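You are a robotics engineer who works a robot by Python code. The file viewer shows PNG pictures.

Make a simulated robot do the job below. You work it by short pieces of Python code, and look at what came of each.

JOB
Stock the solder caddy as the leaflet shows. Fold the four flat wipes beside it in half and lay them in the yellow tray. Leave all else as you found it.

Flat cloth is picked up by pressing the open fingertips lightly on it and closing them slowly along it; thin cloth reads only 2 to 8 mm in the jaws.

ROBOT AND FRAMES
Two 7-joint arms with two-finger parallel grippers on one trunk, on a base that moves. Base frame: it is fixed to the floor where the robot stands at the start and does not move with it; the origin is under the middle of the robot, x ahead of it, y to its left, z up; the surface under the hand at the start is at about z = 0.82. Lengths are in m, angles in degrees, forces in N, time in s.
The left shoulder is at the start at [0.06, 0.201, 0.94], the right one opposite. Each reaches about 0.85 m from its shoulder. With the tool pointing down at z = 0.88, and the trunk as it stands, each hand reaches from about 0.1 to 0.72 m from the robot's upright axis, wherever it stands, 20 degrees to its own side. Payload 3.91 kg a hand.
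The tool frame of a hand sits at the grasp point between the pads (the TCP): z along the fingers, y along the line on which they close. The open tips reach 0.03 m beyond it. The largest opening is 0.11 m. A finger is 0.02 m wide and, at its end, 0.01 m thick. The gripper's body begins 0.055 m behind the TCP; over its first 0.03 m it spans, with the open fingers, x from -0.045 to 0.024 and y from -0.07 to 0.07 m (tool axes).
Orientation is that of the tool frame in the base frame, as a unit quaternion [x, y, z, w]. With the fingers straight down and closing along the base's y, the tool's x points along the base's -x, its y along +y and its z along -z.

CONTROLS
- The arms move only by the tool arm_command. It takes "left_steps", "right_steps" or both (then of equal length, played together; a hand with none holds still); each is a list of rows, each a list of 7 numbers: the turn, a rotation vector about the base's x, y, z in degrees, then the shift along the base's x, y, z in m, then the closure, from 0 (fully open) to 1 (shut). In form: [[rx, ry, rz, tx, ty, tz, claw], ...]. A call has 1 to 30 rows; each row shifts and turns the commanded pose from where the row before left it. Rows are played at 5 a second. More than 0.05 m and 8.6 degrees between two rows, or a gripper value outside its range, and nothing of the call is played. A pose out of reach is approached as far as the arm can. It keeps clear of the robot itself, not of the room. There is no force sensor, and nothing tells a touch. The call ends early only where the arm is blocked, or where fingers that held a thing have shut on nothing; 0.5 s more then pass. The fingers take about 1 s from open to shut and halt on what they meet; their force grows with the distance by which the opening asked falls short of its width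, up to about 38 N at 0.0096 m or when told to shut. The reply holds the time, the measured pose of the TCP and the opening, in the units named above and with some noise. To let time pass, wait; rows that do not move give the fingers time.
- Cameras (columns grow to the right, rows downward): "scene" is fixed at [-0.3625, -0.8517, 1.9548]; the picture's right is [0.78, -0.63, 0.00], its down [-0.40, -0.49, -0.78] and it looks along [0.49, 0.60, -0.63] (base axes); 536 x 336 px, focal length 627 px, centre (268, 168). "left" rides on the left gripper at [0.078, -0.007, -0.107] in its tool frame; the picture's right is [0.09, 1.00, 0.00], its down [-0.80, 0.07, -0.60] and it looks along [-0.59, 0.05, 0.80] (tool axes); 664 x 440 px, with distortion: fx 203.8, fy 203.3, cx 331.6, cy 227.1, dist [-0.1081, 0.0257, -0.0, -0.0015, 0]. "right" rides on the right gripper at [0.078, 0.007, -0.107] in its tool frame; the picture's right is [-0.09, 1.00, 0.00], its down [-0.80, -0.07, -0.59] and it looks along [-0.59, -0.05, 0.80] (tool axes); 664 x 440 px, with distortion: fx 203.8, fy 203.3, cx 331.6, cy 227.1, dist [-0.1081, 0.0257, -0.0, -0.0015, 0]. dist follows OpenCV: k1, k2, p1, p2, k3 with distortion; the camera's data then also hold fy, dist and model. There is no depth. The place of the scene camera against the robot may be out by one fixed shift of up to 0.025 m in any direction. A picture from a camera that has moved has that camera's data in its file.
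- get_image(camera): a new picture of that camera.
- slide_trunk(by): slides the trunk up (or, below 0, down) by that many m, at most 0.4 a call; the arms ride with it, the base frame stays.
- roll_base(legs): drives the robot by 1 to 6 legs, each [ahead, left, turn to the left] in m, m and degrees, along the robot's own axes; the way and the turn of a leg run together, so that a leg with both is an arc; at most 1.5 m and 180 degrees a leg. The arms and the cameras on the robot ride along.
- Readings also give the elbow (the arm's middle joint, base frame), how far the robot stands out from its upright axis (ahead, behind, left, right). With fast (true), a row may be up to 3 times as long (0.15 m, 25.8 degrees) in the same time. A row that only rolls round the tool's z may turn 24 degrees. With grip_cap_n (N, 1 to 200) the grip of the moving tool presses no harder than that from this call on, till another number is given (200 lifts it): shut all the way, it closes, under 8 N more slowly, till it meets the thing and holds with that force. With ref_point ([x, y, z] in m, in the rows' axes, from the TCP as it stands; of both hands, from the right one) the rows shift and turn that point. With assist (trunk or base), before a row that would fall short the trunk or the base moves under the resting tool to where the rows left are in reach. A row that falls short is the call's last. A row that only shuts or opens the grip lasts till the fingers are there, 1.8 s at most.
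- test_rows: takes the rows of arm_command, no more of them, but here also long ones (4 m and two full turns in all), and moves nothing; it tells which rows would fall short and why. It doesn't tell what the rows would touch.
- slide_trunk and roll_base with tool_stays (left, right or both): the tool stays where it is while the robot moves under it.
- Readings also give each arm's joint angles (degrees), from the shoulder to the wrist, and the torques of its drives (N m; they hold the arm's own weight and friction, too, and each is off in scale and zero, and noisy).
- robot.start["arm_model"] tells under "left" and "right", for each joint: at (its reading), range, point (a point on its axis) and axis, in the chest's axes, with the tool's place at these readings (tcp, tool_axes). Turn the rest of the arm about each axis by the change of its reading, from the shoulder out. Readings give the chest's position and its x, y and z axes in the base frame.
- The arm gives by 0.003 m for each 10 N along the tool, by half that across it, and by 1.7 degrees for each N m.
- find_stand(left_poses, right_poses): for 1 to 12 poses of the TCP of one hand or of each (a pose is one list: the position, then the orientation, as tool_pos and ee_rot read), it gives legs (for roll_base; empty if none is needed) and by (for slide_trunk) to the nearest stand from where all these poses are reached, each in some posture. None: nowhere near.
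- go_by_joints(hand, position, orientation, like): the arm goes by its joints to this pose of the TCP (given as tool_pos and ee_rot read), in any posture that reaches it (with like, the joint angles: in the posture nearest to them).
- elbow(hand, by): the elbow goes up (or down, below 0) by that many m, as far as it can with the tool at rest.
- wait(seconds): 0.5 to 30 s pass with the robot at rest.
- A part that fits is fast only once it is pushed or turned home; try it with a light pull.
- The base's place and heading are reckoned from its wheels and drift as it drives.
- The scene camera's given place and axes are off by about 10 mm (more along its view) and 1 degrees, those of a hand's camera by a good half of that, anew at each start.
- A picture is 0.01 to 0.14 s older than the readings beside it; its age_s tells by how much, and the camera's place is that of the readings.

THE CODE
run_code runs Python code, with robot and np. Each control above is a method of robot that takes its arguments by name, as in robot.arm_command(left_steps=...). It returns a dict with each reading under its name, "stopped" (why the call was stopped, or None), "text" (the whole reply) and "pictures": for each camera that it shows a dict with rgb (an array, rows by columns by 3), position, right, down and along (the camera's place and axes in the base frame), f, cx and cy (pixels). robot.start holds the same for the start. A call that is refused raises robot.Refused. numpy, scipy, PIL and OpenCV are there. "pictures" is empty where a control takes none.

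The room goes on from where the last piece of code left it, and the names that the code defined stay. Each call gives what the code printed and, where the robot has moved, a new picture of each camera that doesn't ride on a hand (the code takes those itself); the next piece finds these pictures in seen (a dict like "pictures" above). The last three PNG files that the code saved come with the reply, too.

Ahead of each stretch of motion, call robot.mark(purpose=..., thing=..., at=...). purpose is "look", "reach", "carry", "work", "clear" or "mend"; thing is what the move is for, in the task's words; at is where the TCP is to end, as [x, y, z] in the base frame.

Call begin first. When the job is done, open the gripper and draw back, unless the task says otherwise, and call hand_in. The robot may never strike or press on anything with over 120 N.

Request:
begin()

```text
The code runs in /workdir/runs/start0.
time: 0.0
left_tool_pos: [0.3648, 0.4095, 1.0318]
left_ee_rot: [0.0, 1.0, -0.001, -0.001]
left_opening: 0.1099
left_joint angles: [13.8, 0.9, -3.1, 86.7, -19.1, 86.5, -16.8]
left_joint torques: [-1.82, -7.84, 1.37, -7.03, -0.01, 0.06, 0.03]
left_elbow: [0.065, 0.318, 1.257]
right_tool_pos: [0.4439, 0.0443, 0.9964]
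right_ee_rot: [0.001, 1.0, 0.0, 0.0]
right_opening: 0.1099
right_joint angles: [-37.4, 37.4, 4.3, 72.6, -17.7, 83.9, 45.2]
right_joint torques: [-3.94, -16.56, 0.74, -5.54, 0.0, 0.1, 0.06]
right_elbow: [0.223, -0.177, 1.235]
trunk travel left (down, up): [-0.384, 0.206]
robot x, y, heading: [0.0009, -0.0012, 0.2]
stands out: [0.5, 0.29, 0.48, 0.3]
chest position: [0.0014, 0.0009, 0.9398]
chest axes: [[1.0, 0.0, -0.0015], [0.0, 1.0, -0.001], [0.0015, 0.001, 1.0]]
at 0 s; pictures: scene
```

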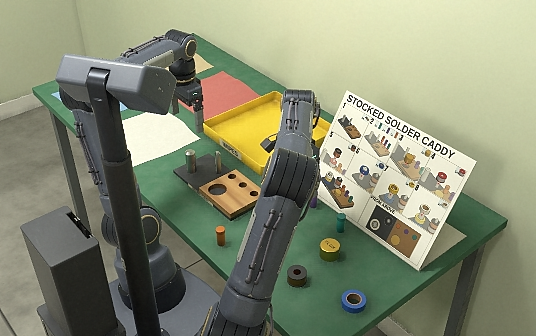

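```python
from PIL import Image
import json
print({k:v for k,v in robot.start.items() if k not in('pictures',)})
def save(p,name,s=1):
    im=Image.fromarray(p['rgb'])
    if s!=1: im=im.resize((int(im.width*s),int(im.height*s)),Image.LANCZOS)
    im.save(name)
P={}
for c in ['scene','left','right']:
    r=robot.get_image(camera=c)
    P[c]=r['pictures'][c]
    print(c,{k:v for k,v in P[c].items() if k!='rgb'})
save(P['scene'],'scene.png',3);save(P['left'],'left.png',2);save(P['right'],'right.png',2)
```

```text
{'stopped': None, 'text': 'time: 0.0\nleft_tool_pos: [0.3648, 0.4095, 1.0318]\nleft_ee_rot: [0.0, 1.0, -0.001, -0.001]\nleft_opening: 0.1099\nleft_joint angles: [13.8, 0.9, -3.1, 86.7, -19.1, 86.5, -16.8]\nleft_joint torques: [-1.82, -7.84, 1.37, -7.03, -0.01, 0.06, 0.03]\nleft_elbow: [0.065, 0.318, 1.257]\nright_tool_pos: [0.4439, 0.0443, 0.9964]\nright_ee_rot: [0.001, 1.0, 0.0, 0.0]\nright_opening: 0.1099\nright_joint angles: [-37.4, 37.4, 4.3, 72.6, -17.7, 83.9, 45.2]\nright_joint torques: [-3.94, -16.56, 0.74, -5.54, 0.0, 0.1, 0.06]\nright_elbow: [0.223, -0.177, 1.235]\ntrunk travel left (down, up): [-0.384, 0.206]\nrobot x, y, heading: [0.0009, -0.0012, 0.2]\nstands out: [0.5, 0.29, 0.48, 0.3]\nchest position: [0.0014, 0.0009, 0.9398]\nchest axes: [[1.0, 0.0, -0.0015], [0.0, 1.0, -0.001], [0.0015, 0.001, 1.0]]', 'time': 0.0, 'left_tool_pos': [0.3648, 0.4095, 1.0318], 'left_ee_rot': [0.0, 1.0, -0.001, -0.001], 'left_opening': 0.1099, 'left_joint angles': [13.8, 0.9, -3.1, 86.7, -19.1, 86.5, -16.8], 'left_joint torques': [-1.82, -7.84, 1.37, -7.03, -0.01, 0.06, 0.03], 'left_elbow': [0.065, 0.318, 1.257], 'right_tool_pos': [0.4439, 0.0443, 0.9964], 'right_ee_rot': [0.001, 1.0, 0.0, 0.0], 'right_opening': 0.1099, 'right_joint angles': [-37.4, 37.4, 4.3, 72.6, -17.7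, 83.9, 45.2], 'right_joint torques': [-3.94, -16.56, 0.74, -5.54, 0.0, 0.1, 0.06], 'right_elbow': [0.223, -0.177, 1.235], 'trunk travel left (down, up)': [-0.384, 0.206], 'robot x, y, heading': [0.0009, -0.0012, 0.2], 'stands out': [0.5, 0.29, 0.48, 0.3], 'chest position': [0.0014, 0.0009, 0.9398], 'chest axes': [[1.0, 0.0, -0.0015], [0.0, 1.0, -0.001], [0.0015, 0.001, 1.0]], 'arm_model': {'left': {'at': [13.84, 0.87, -3.15, 86.75, -19.13, 86.48, -16.84], 'range': [[-129.0, 129.0], [-84.0, 118.0], [-147.0, 147.0], [2.0, 152.0], [-164.0, 164.0], [-115.0, 115.0], [-172.0, 172.0]], 'point': [[0.0588, 0.1454, -0.1507], [0.0586, 0.2005, 0.0005], [0.0599, 0.2355, 0.0957], [0.0631, 0.3172, 0.3177], [0.1585, 0.346, 0.3118], [0.3613, 0.4072, 0.2992], [0.3614, 0.4072, 0.2292]], 'axis': [[-0.0014, 0.342, 0.9397], [-0.2387, 0.9124, -0.3324], [-0.0133, -0.3453, -0.9384], [-0.2916, 0.899, -0.3267], [-0.9557, -0.2884, 0.0593], [-0.2889, 0.9574, 0.0004], [-0.002, -0.0011, 1.0]], 'slides': [False, False, False, False, False, False, False], 'tcp': [0.3617, 0.4074, 0.0942], 'tool_axes': [[-1.0, 0.0009, -0.002], [0.0008, 1.0, 0.0011], [0.002, 0.0011, -1.0]]}, 'right': {'at': [-37.36, 37.36, 4.3, 72.63, -17.75, 83.87, 45.18], 'range': [[-129.0, 129.0], [-84.0, 118.0], [-147.0, 147.0], [2.0, 152.0], [-164.0, 164.0], [-115.0, 115.0], [-172.0, 172.0]], 'point': [[0.0588, -0.147, -0.151], [0.0586, -0.2023, 0.0001], [0.1074, -0.195, 0.0887], [0.2212, -0.1778, 0.2954], [0.2912, -0.1075, 0.2851], [0.4402, 0.042, 0.2632], [0.4404, 0.0421, 0.1932]], 'axis': [[0.0014, 0.3438, -0.939], [-0.6073, 0.7464, 0.2724], [0.481, 0.0725, 0.8737], [-0.653, 0.6946, 0.3018], [0.702, 0.7047, -0.1033], [-0.7086, 0.7056, -0.0014], [0.0035, 0.0014, -1.0]], 'slides': [False, False, False, False, False, False, False], 'tcp':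 [0.4409, 0.0423, 0.0582], 'tool_axes': [[-1.0, 0.001, -0.0035], [0.001, 1.0, 0.0014], [0.0035, 0.0014, -1.0]]}}}
scene {'position': array([-0.3625, -0.8517,  1.9548]), 'right': array([ 0.7764, -0.6303,  0.    ]), 'down': array([-0.3953, -0.487 , -0.7788]), 'along': array([ 0.4909,  0.6047, -0.6272]), 'f': 627.0, 'cx': 268.0, 'cy': 168.0, 'age_s': 0.075}
left {'position': array([0.2884, 0.403 , 1.1389]), 'right': array([-0.087 ,  0.9962, -0.0016]), 'down': array([0.8017, 0.071 , 0.5935]), 'along': array([ 0.5914,  0.0503, -0.8049]), 'f': 203.8, 'cx': 331.6, 'cy': 227.1, 'fy': 203.3, 'dist': array([-0.1081,  0.0257, -0.    , -0.0015,  0.    ]), 'model': 'radial', 'age_s': 0.025}
right {'position': array([0.3674, 0.0514, 1.1022]), 'right': array([ 0.0893,  0.996 , -0.0016]), 'down': array([ 0.8006, -0.0708,  0.5951]), 'along': array([ 0.5926, -0.0545, -0.8037]), 'f': 203.8, 'cx': 331.6, 'cy': 227.1, 'fy': 203.3, 'dist': array([-0.1081,  0.0257, -0.    , -0.0015,  0.    ]), 'model': 'radial', 'age_s': 0.044}
at 0 s; pictures: scene.png, left.png, right.png
```

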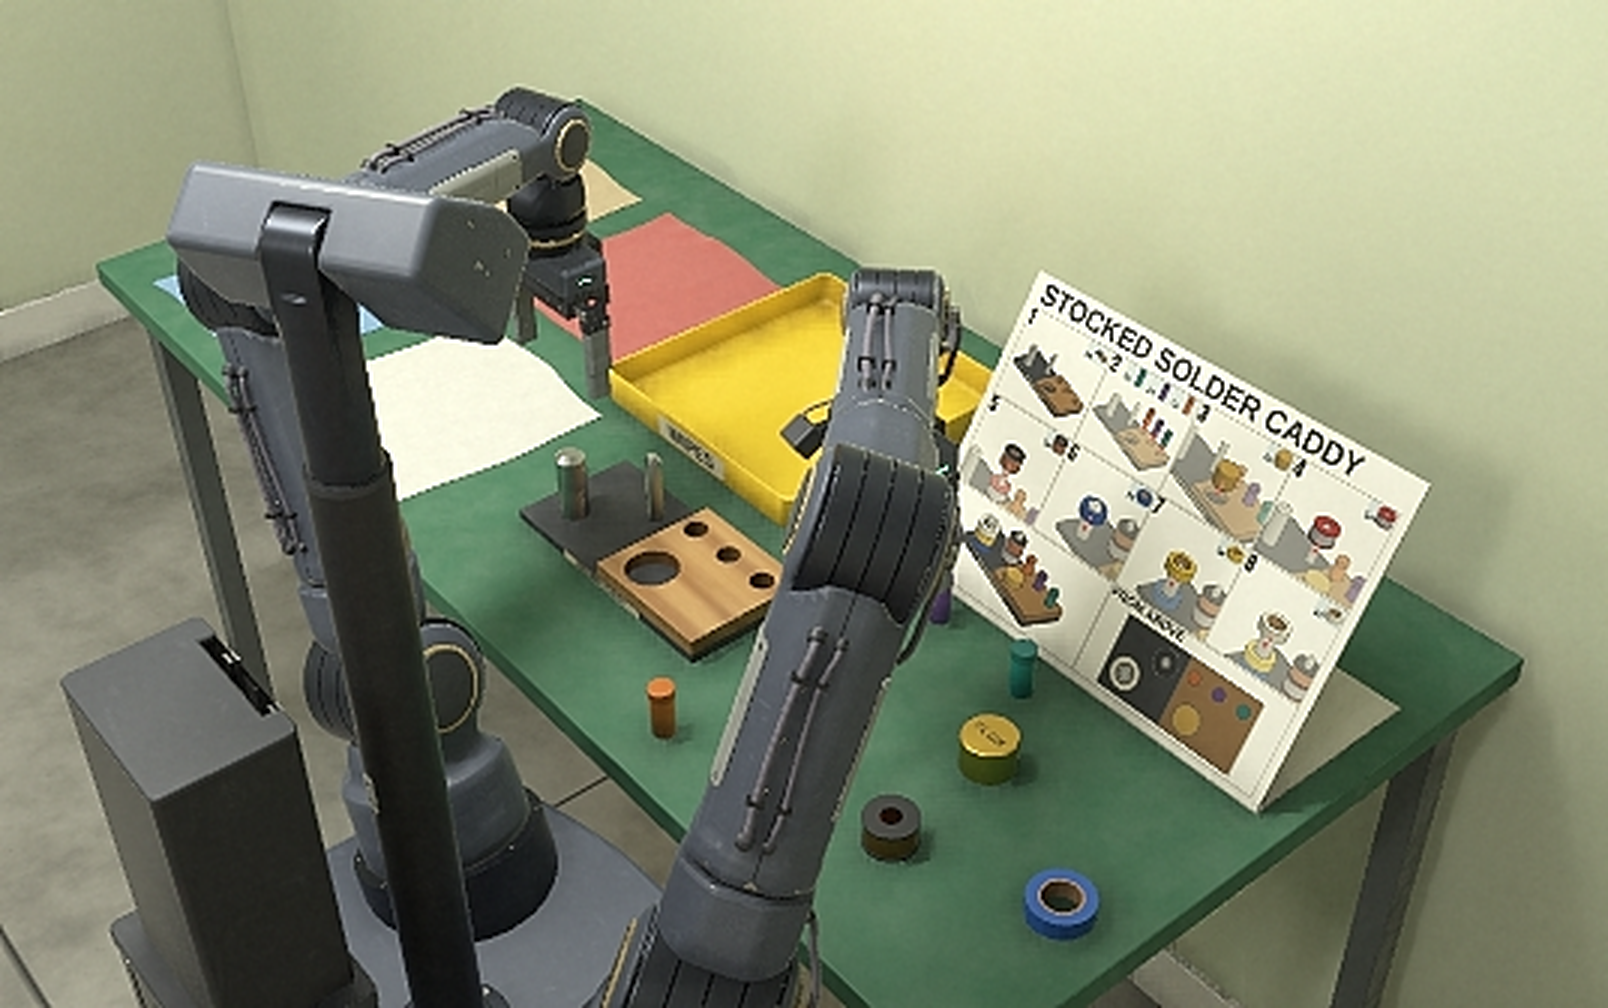

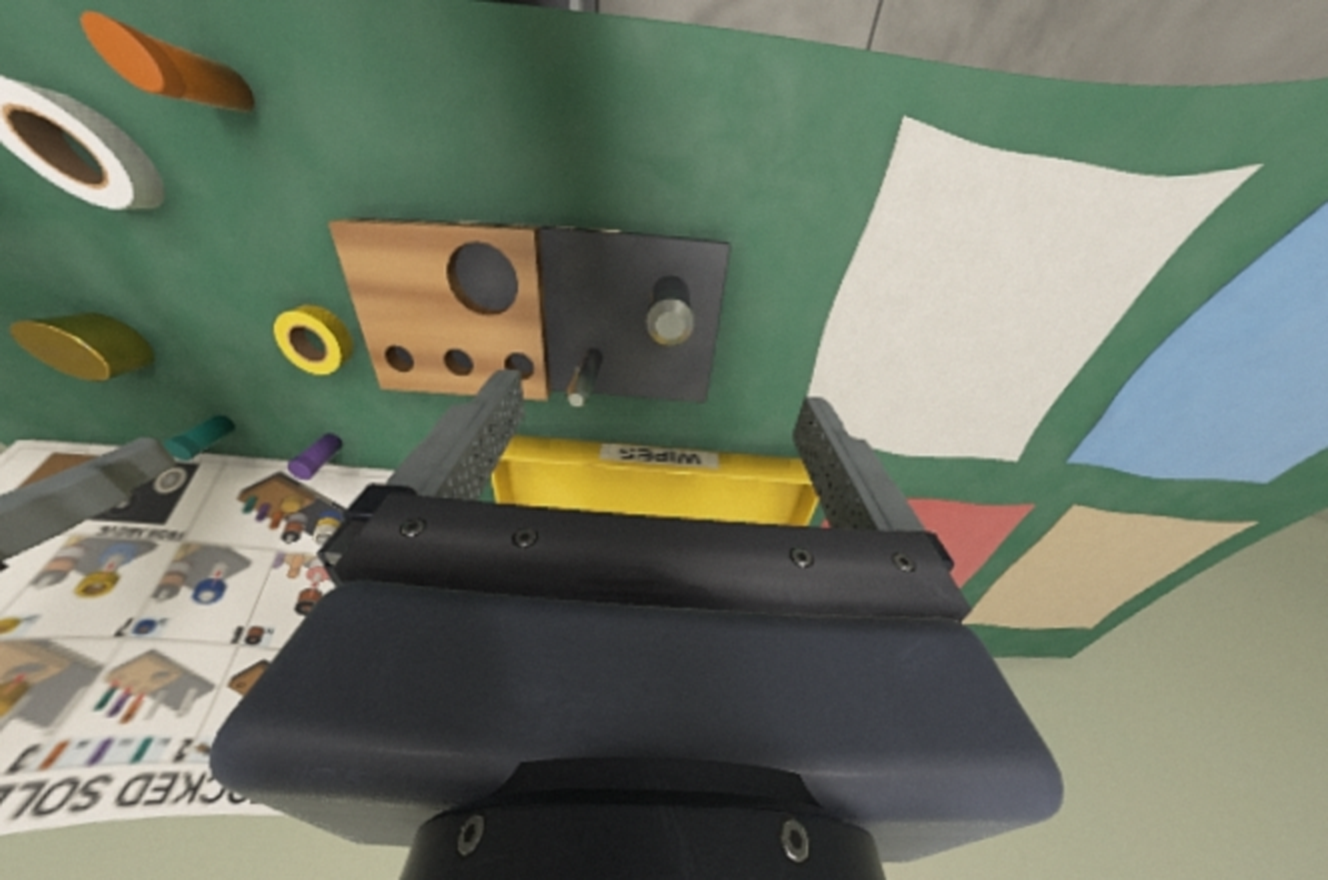

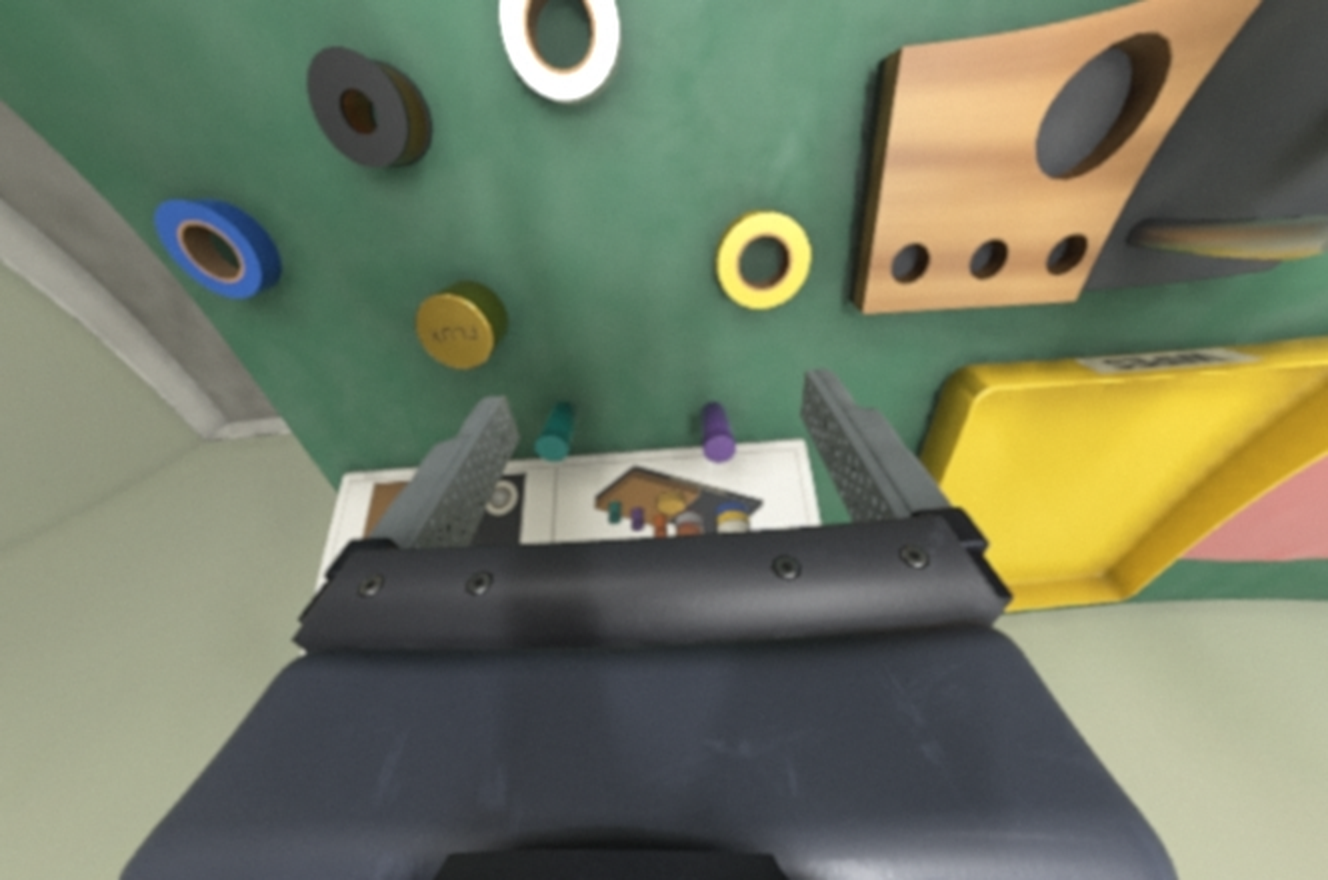

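```python
import cv2
def avg(c,n=8):
    ps=[robot.get_image(camera=c)['pictures'][c] for i in range(n)]
    p=dict(ps[0]); p['rgb']=np.mean([q['rgb'].astype(float) for q in ps],0).round().astype(np.uint8)
    for k in ['position','right','down','along']:
        p[k]=np.mean([q[k] for q in ps],0)
    return p
S0=avg('scene',12)
src=np.float32([[1042,271],[1428,487],[1258,808],[905,560]])/3
im=S0['rgb']
crop=im[80:280,300:490]
Image.fromarray(crop).resize((190*7,200*7),Image.LANCZOS).save('leaf.png')
L0=avg('left',6);R0=avg('right',6)
Image.fromarray(L0['rgb'][200:440,0:220][::-1,::-1]).resize((220*5,240*5),Image.LANCZOS).save('leafL.png')
Image.fromarray(R0['rgb'][200:290,150:430][::-1,::-1]).resize((280*5,90*5),Image.LANCZOS).save('leafR.png')
```

```text
at 0 s; pictures: leaf.png, leafL.png, leafR.png
```

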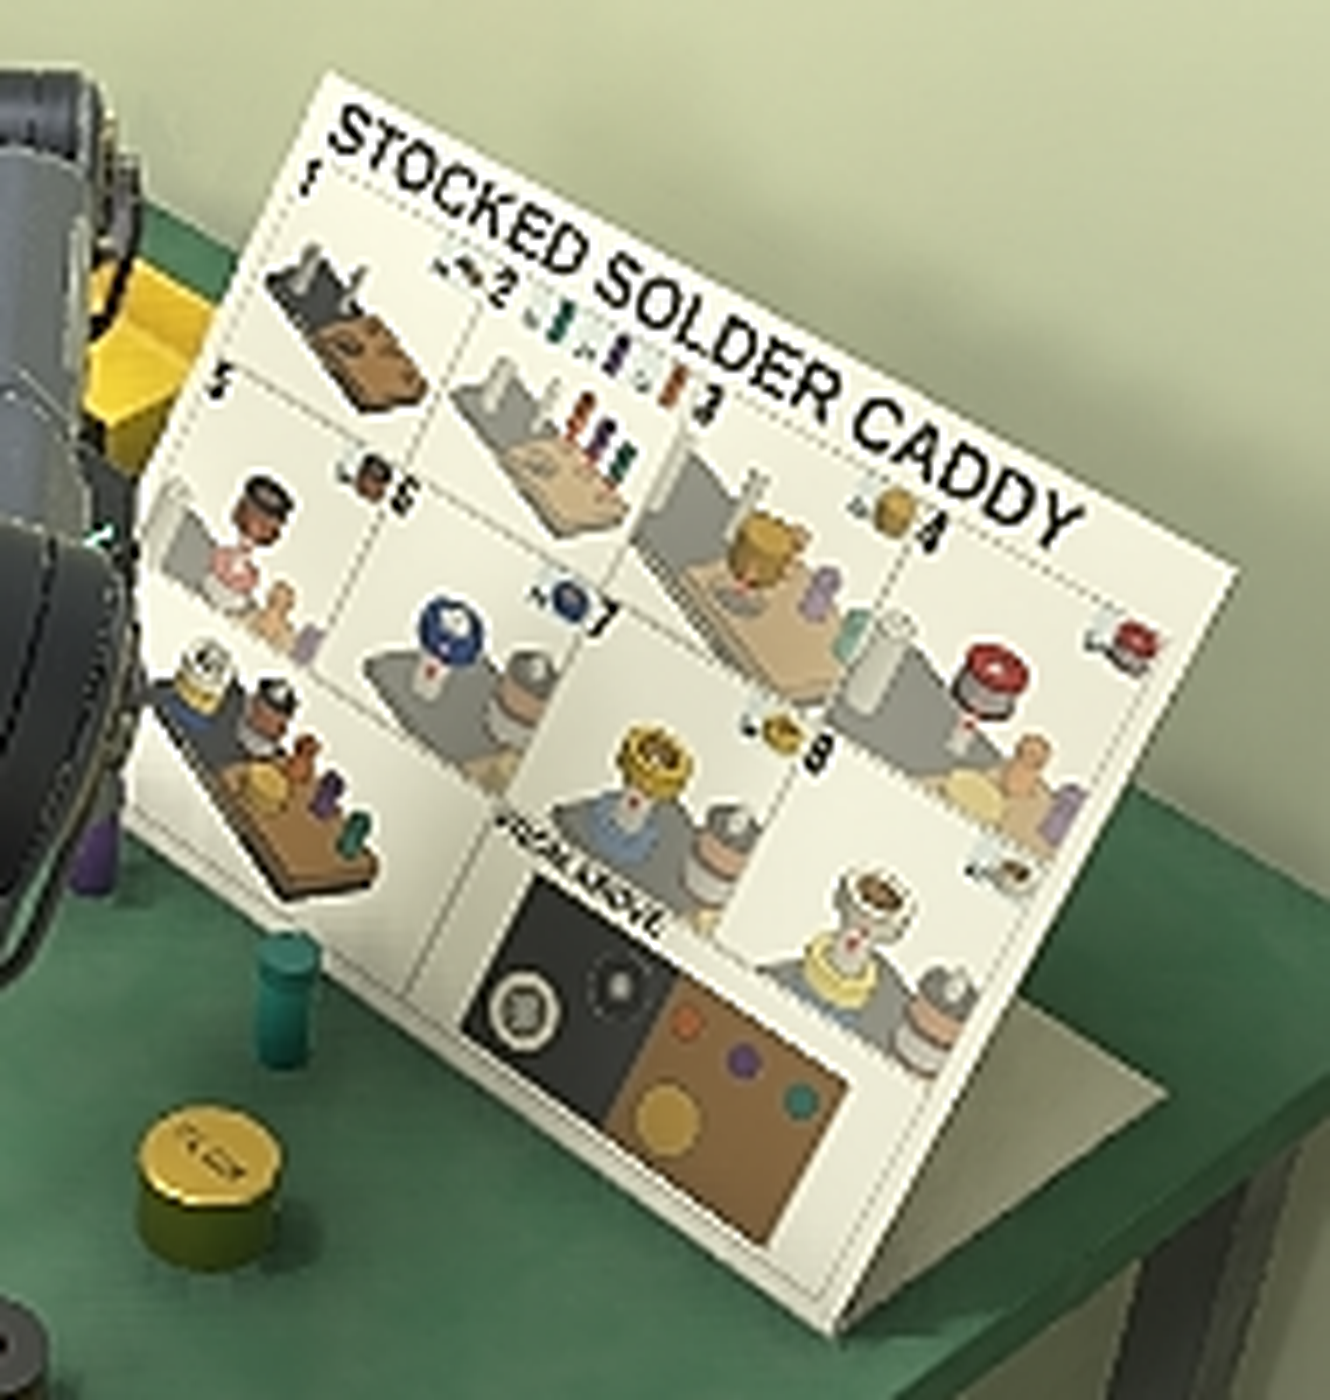

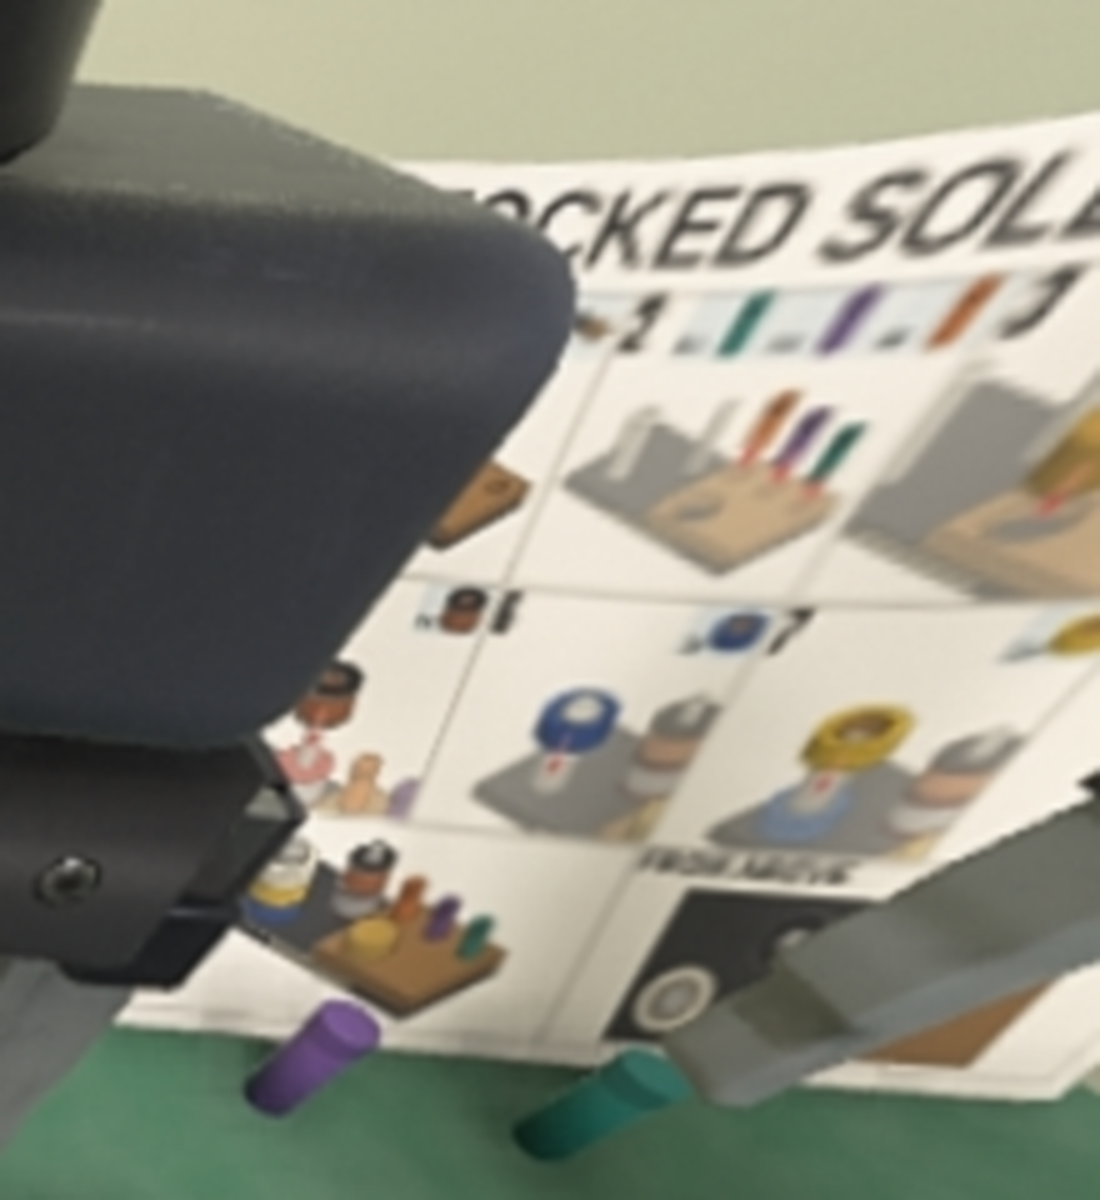

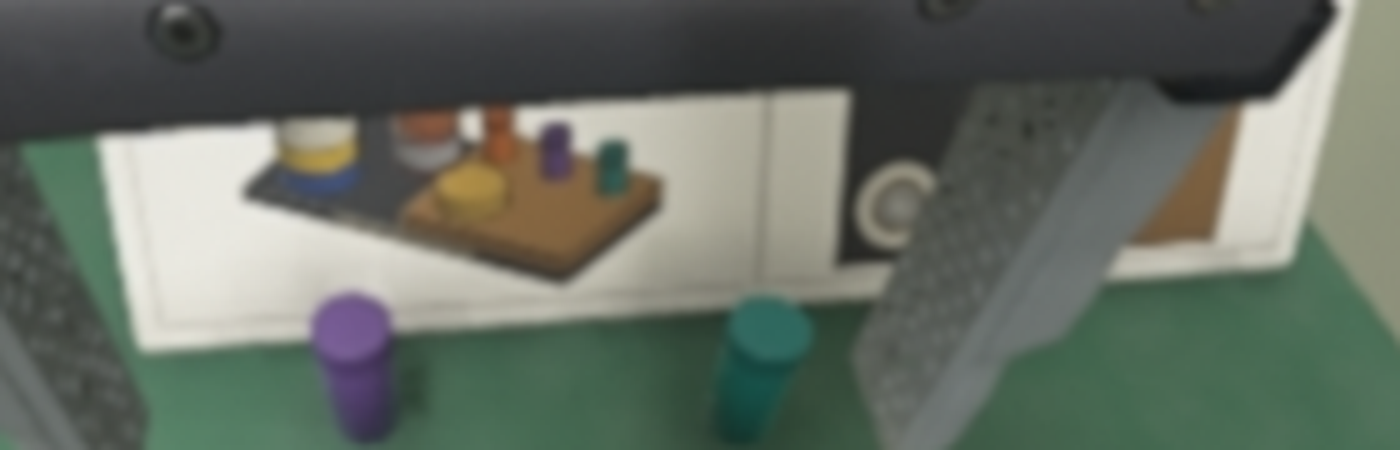

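```python
from scipy.spatial.transform import Rotation as Rot
def proj(p,X):
    X=np.asarray(X,float); d=X-p['position']
    x=d@p['right']; y=d@p['down']; z=d@p['along']
    z=np.where(z>1e-4,z,np.nan)
    x=x/z;y=y/z
    if 'dist' in p:
        k1,k2,p1,p2,k3=p['dist']; r2=x*x+y*y
        rad=1+k1*r2+k2*r2*r2+k3*r2**3
        xd=x*rad+2*p1*x*y+p2*(r2+2*x*x); yd=y*rad+p1*(r2+2*y*y)+2*p2*x*y
        x,y=xd,yd
    return np.stack([p['cx']+p['f']*x,p['cy']+p.get('fy',p['f'])*y],-1)
def ray(p,u,v):
    xd=(u-p['cx'])/p['f']; yd=(v-p['cy'])/p.get('fy',p['f']); x,y=xd,yd
    if 'dist' in p:
        k1,k2,p1,p2,k3=p['dist']
        for i in range(60):
            r2=x*x+y*y; rad=1+k1*r2+k2*r2*r2+k3*r2**3
            x,y=(xd-2*p1*x*y-p2*(r2+2*x*x))/rad,(yd-p1*(r2+2*y*y)-2*p2*x*y)/rad
    d=x*p['right']+y*p['down']+p['along']
    return d/np.linalg.norm(d)
def hit(p,u,v,z):
    d=ray(p,u,v); return p['position']+d*(z-p['position'][2])/d[2]
def tri(obs):
    A=np.zeros((3,3));b=np.zeros(3)
    for p,u,v in obs:
        d=ray(p,u,v);M=np.eye(3)-np.outer(d,d);A+=M;b+=M@p['position']
    X=np.linalg.solve(A,b)
    return X,[np.round(proj(p,X)-[u,v],1) for p,u,v in obs]
def ortho(p,z,xr,yr,res=0.001,grid=0.05,name=None):
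    xs=np.arange(xr[1],xr[0],-res); ys=np.arange(yr[1],yr[0],-res)
    Y,X=np.meshgrid(ys,xs)
    uv=proj(p,np.stack([X,Y,np.full_like(X,z)],-1)).astype(np.float32)
    uv=np.nan_to_num(uv,nan=-10)
    im=cv2.remap(p['rgb'],uv[...,0],uv[...,1],cv2.INTER_CUBIC)
    if grid:
        im=im.copy()
        for gx in np.arange(np.ceil(xr[0]/grid)*grid,xr[1],grid):
            r=int(round((xr[1]-gx)/res))
            if r<im.shape[0]:
                im[r,::3]=(255,255,255); cv2.putText(im,'%.2f'%gx,(2,r-2),0,0.4,(255,0,0),1)
        for gy in np.arange(np.ceil(yr[0]/grid)*grid,yr[1],grid):
            c=int(round((yr[1]-gy)/res))
            if c<im.shape[1]:
                im[::3,c]=(255,255,255); cv2.putText(im,'%.2f'%gy,(c+2,12),0,0.4,(255,0,0),1)
    if name: Image.fromarray(im).save(name)
    return im
ortho(S0,0.82,(0.1,1.0),(-0.5,1.2),name='oS.png',grid=0.1)
ortho(L0,0.82,(0.1,1.0),(-0.5,1.2),name='oL.png',grid=0.1)
ortho(R0,0.82,(0.1,1.0),(-0.5,1.2),name='oR.png',grid=0.1);
```

```text
at 0 s; pictures: oS.png, oL.png, oR.png
```

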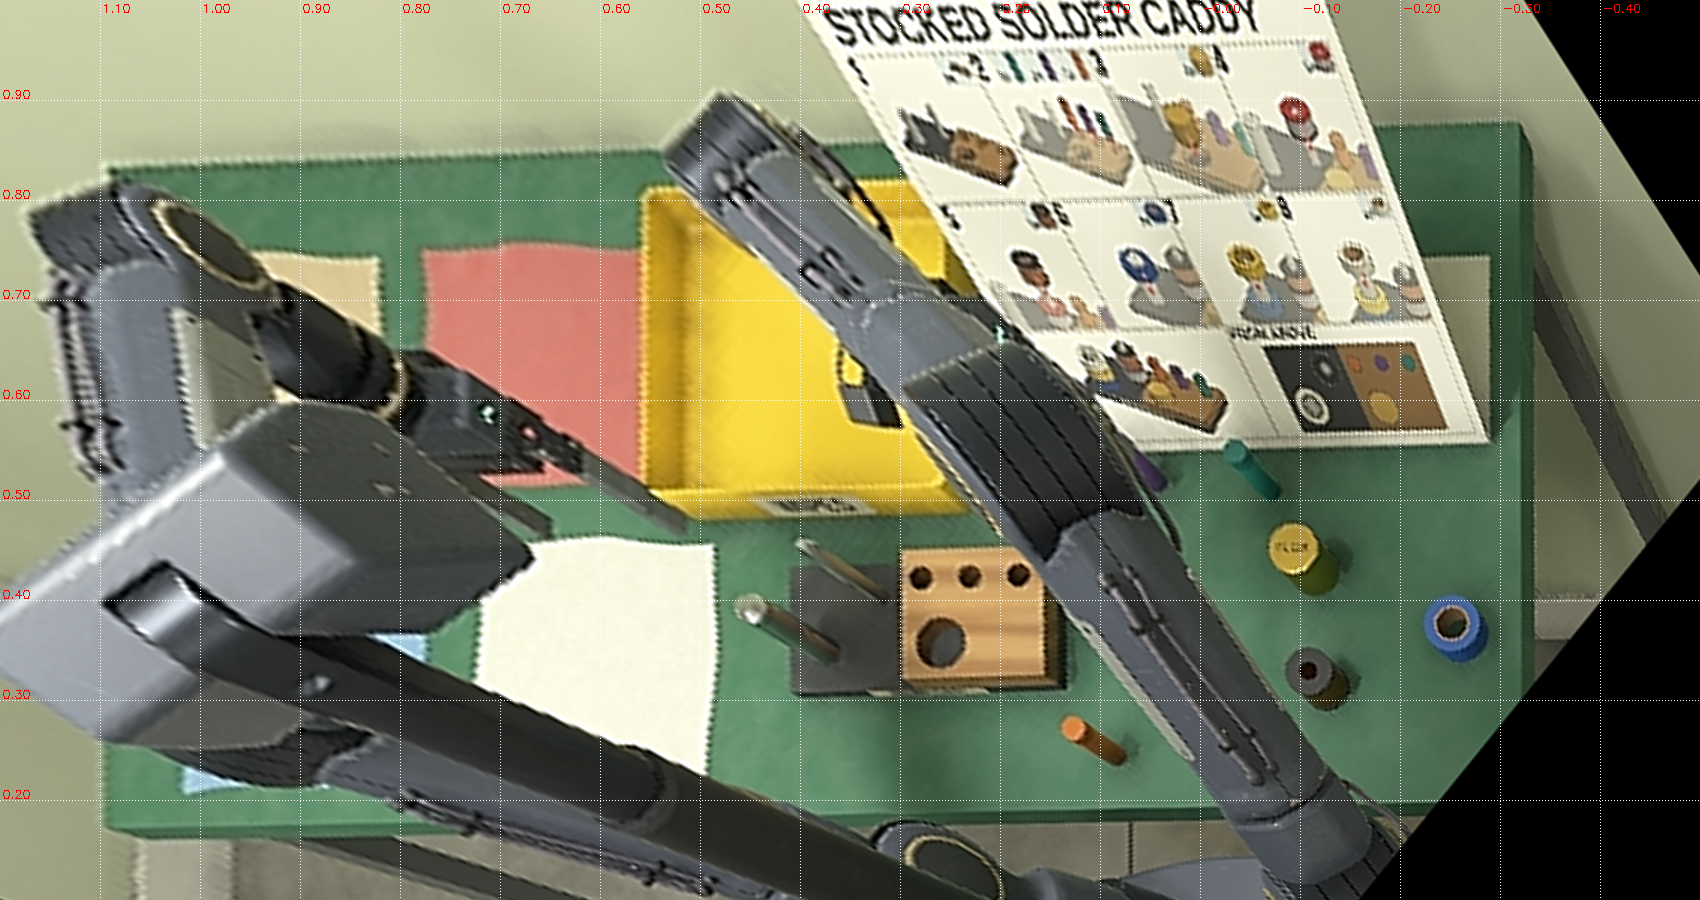

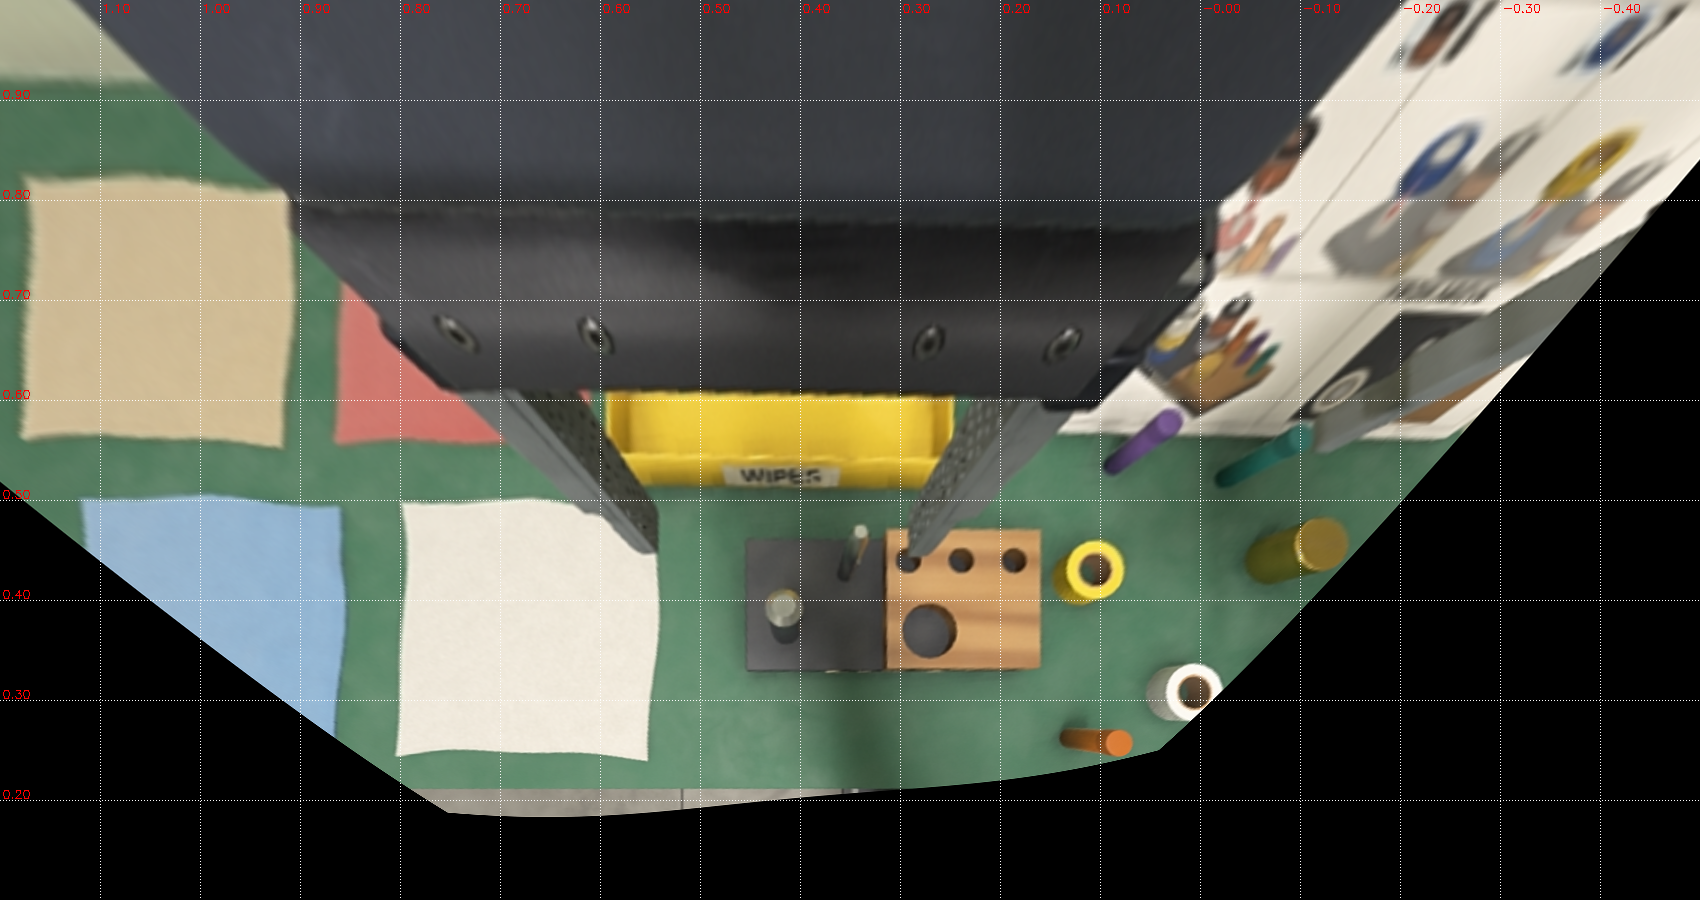

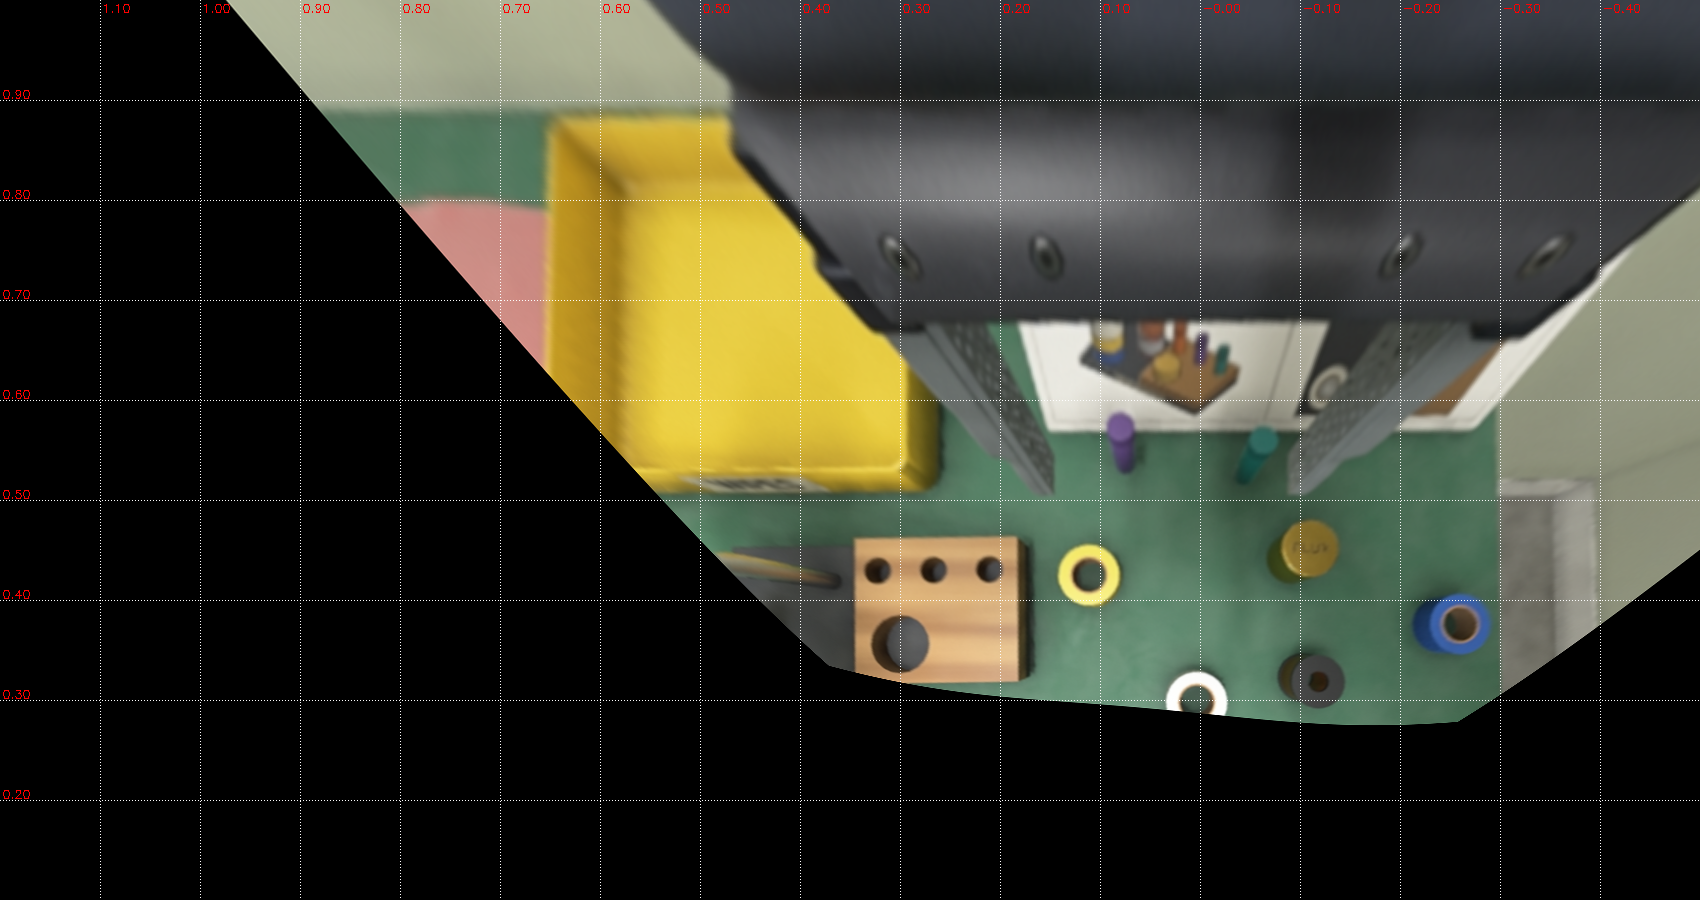

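```python
def zoom(p,u0,u1,v0,v1,s,name=None,pts=None,step=10,curves=None):
    im=p['rgb'][v0:v1,u0:u1]
    im=cv2.resize(im,None,fx=s,fy=s,interpolation=cv2.INTER_CUBIC)
    f=lambda u,v:(int(round((u-u0+.5)*s-.5)),int(round((v-v0+.5)*s-.5)))
    if step:
        for u in range((u0//step+1)*step,u1,step):
            c=f(u,0)[0]; im[:8,c]=(255,0,0)
            if u%(2*step)==0: cv2.putText(im,str(u),(c-12,20),0,0.4,(255,0,0),1)
            for v in range((v0//step+1)*step,v1,step):
                r=f(0,v)[1]; im[r:r+2,c:c+2]=(255,0,0)
        for v in range((v0//step+1)*step,v1,step):
            r=f(0,v)[1]; im[r,:8]=(255,0,0)
            if v%(2*step)==0: cv2.putText(im,str(v),(10,r+4),0,0.4,(255,0,0),1)
    if pts is not None:
        for q in pts:
            if np.all(np.isfinite(q)): cv2.circle(im,f(*q),2,(0,255,255),-1)
    if curves is not None:
        for cu in curves:
            for q in cu:
                if np.all(np.isfinite(q)):
                    c,r=f(*q)
                    if 0<=r<im.shape[0]-1 and 0<=c<im.shape[1]-1: im[r:r+2,c:c+2]=(255,0,255)
    if name: Image.fromarray(im).save(name)
    return im
def toolpose(r,h):
    return np.array(r[h+'_tool_pos']),Rot.from_quat(r[h+'_ee_rot']).as_matrix()
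tips=np.array([[sx*0.01,sy*y,0.03] for sx in(-1,1) for sy in(-1,1) for y in(0.055,0.065)])
t,Rm=toolpose(robot.start,'left'); zoom(L0,120,440,90,260,5,'zl.png',pts=proj(L0,t+tips@Rm.T))
t,Rm=toolpose(robot.start,'right'); zoom(R0,190,580,0,260,4,'zr.png',pts=proj(R0,t+tips@Rm.T));
zoom(L0,0,200,0,260,5,'zl2.png');
```

```text
at 0 s; pictures: zl.png, zr.png, zl2.png
```

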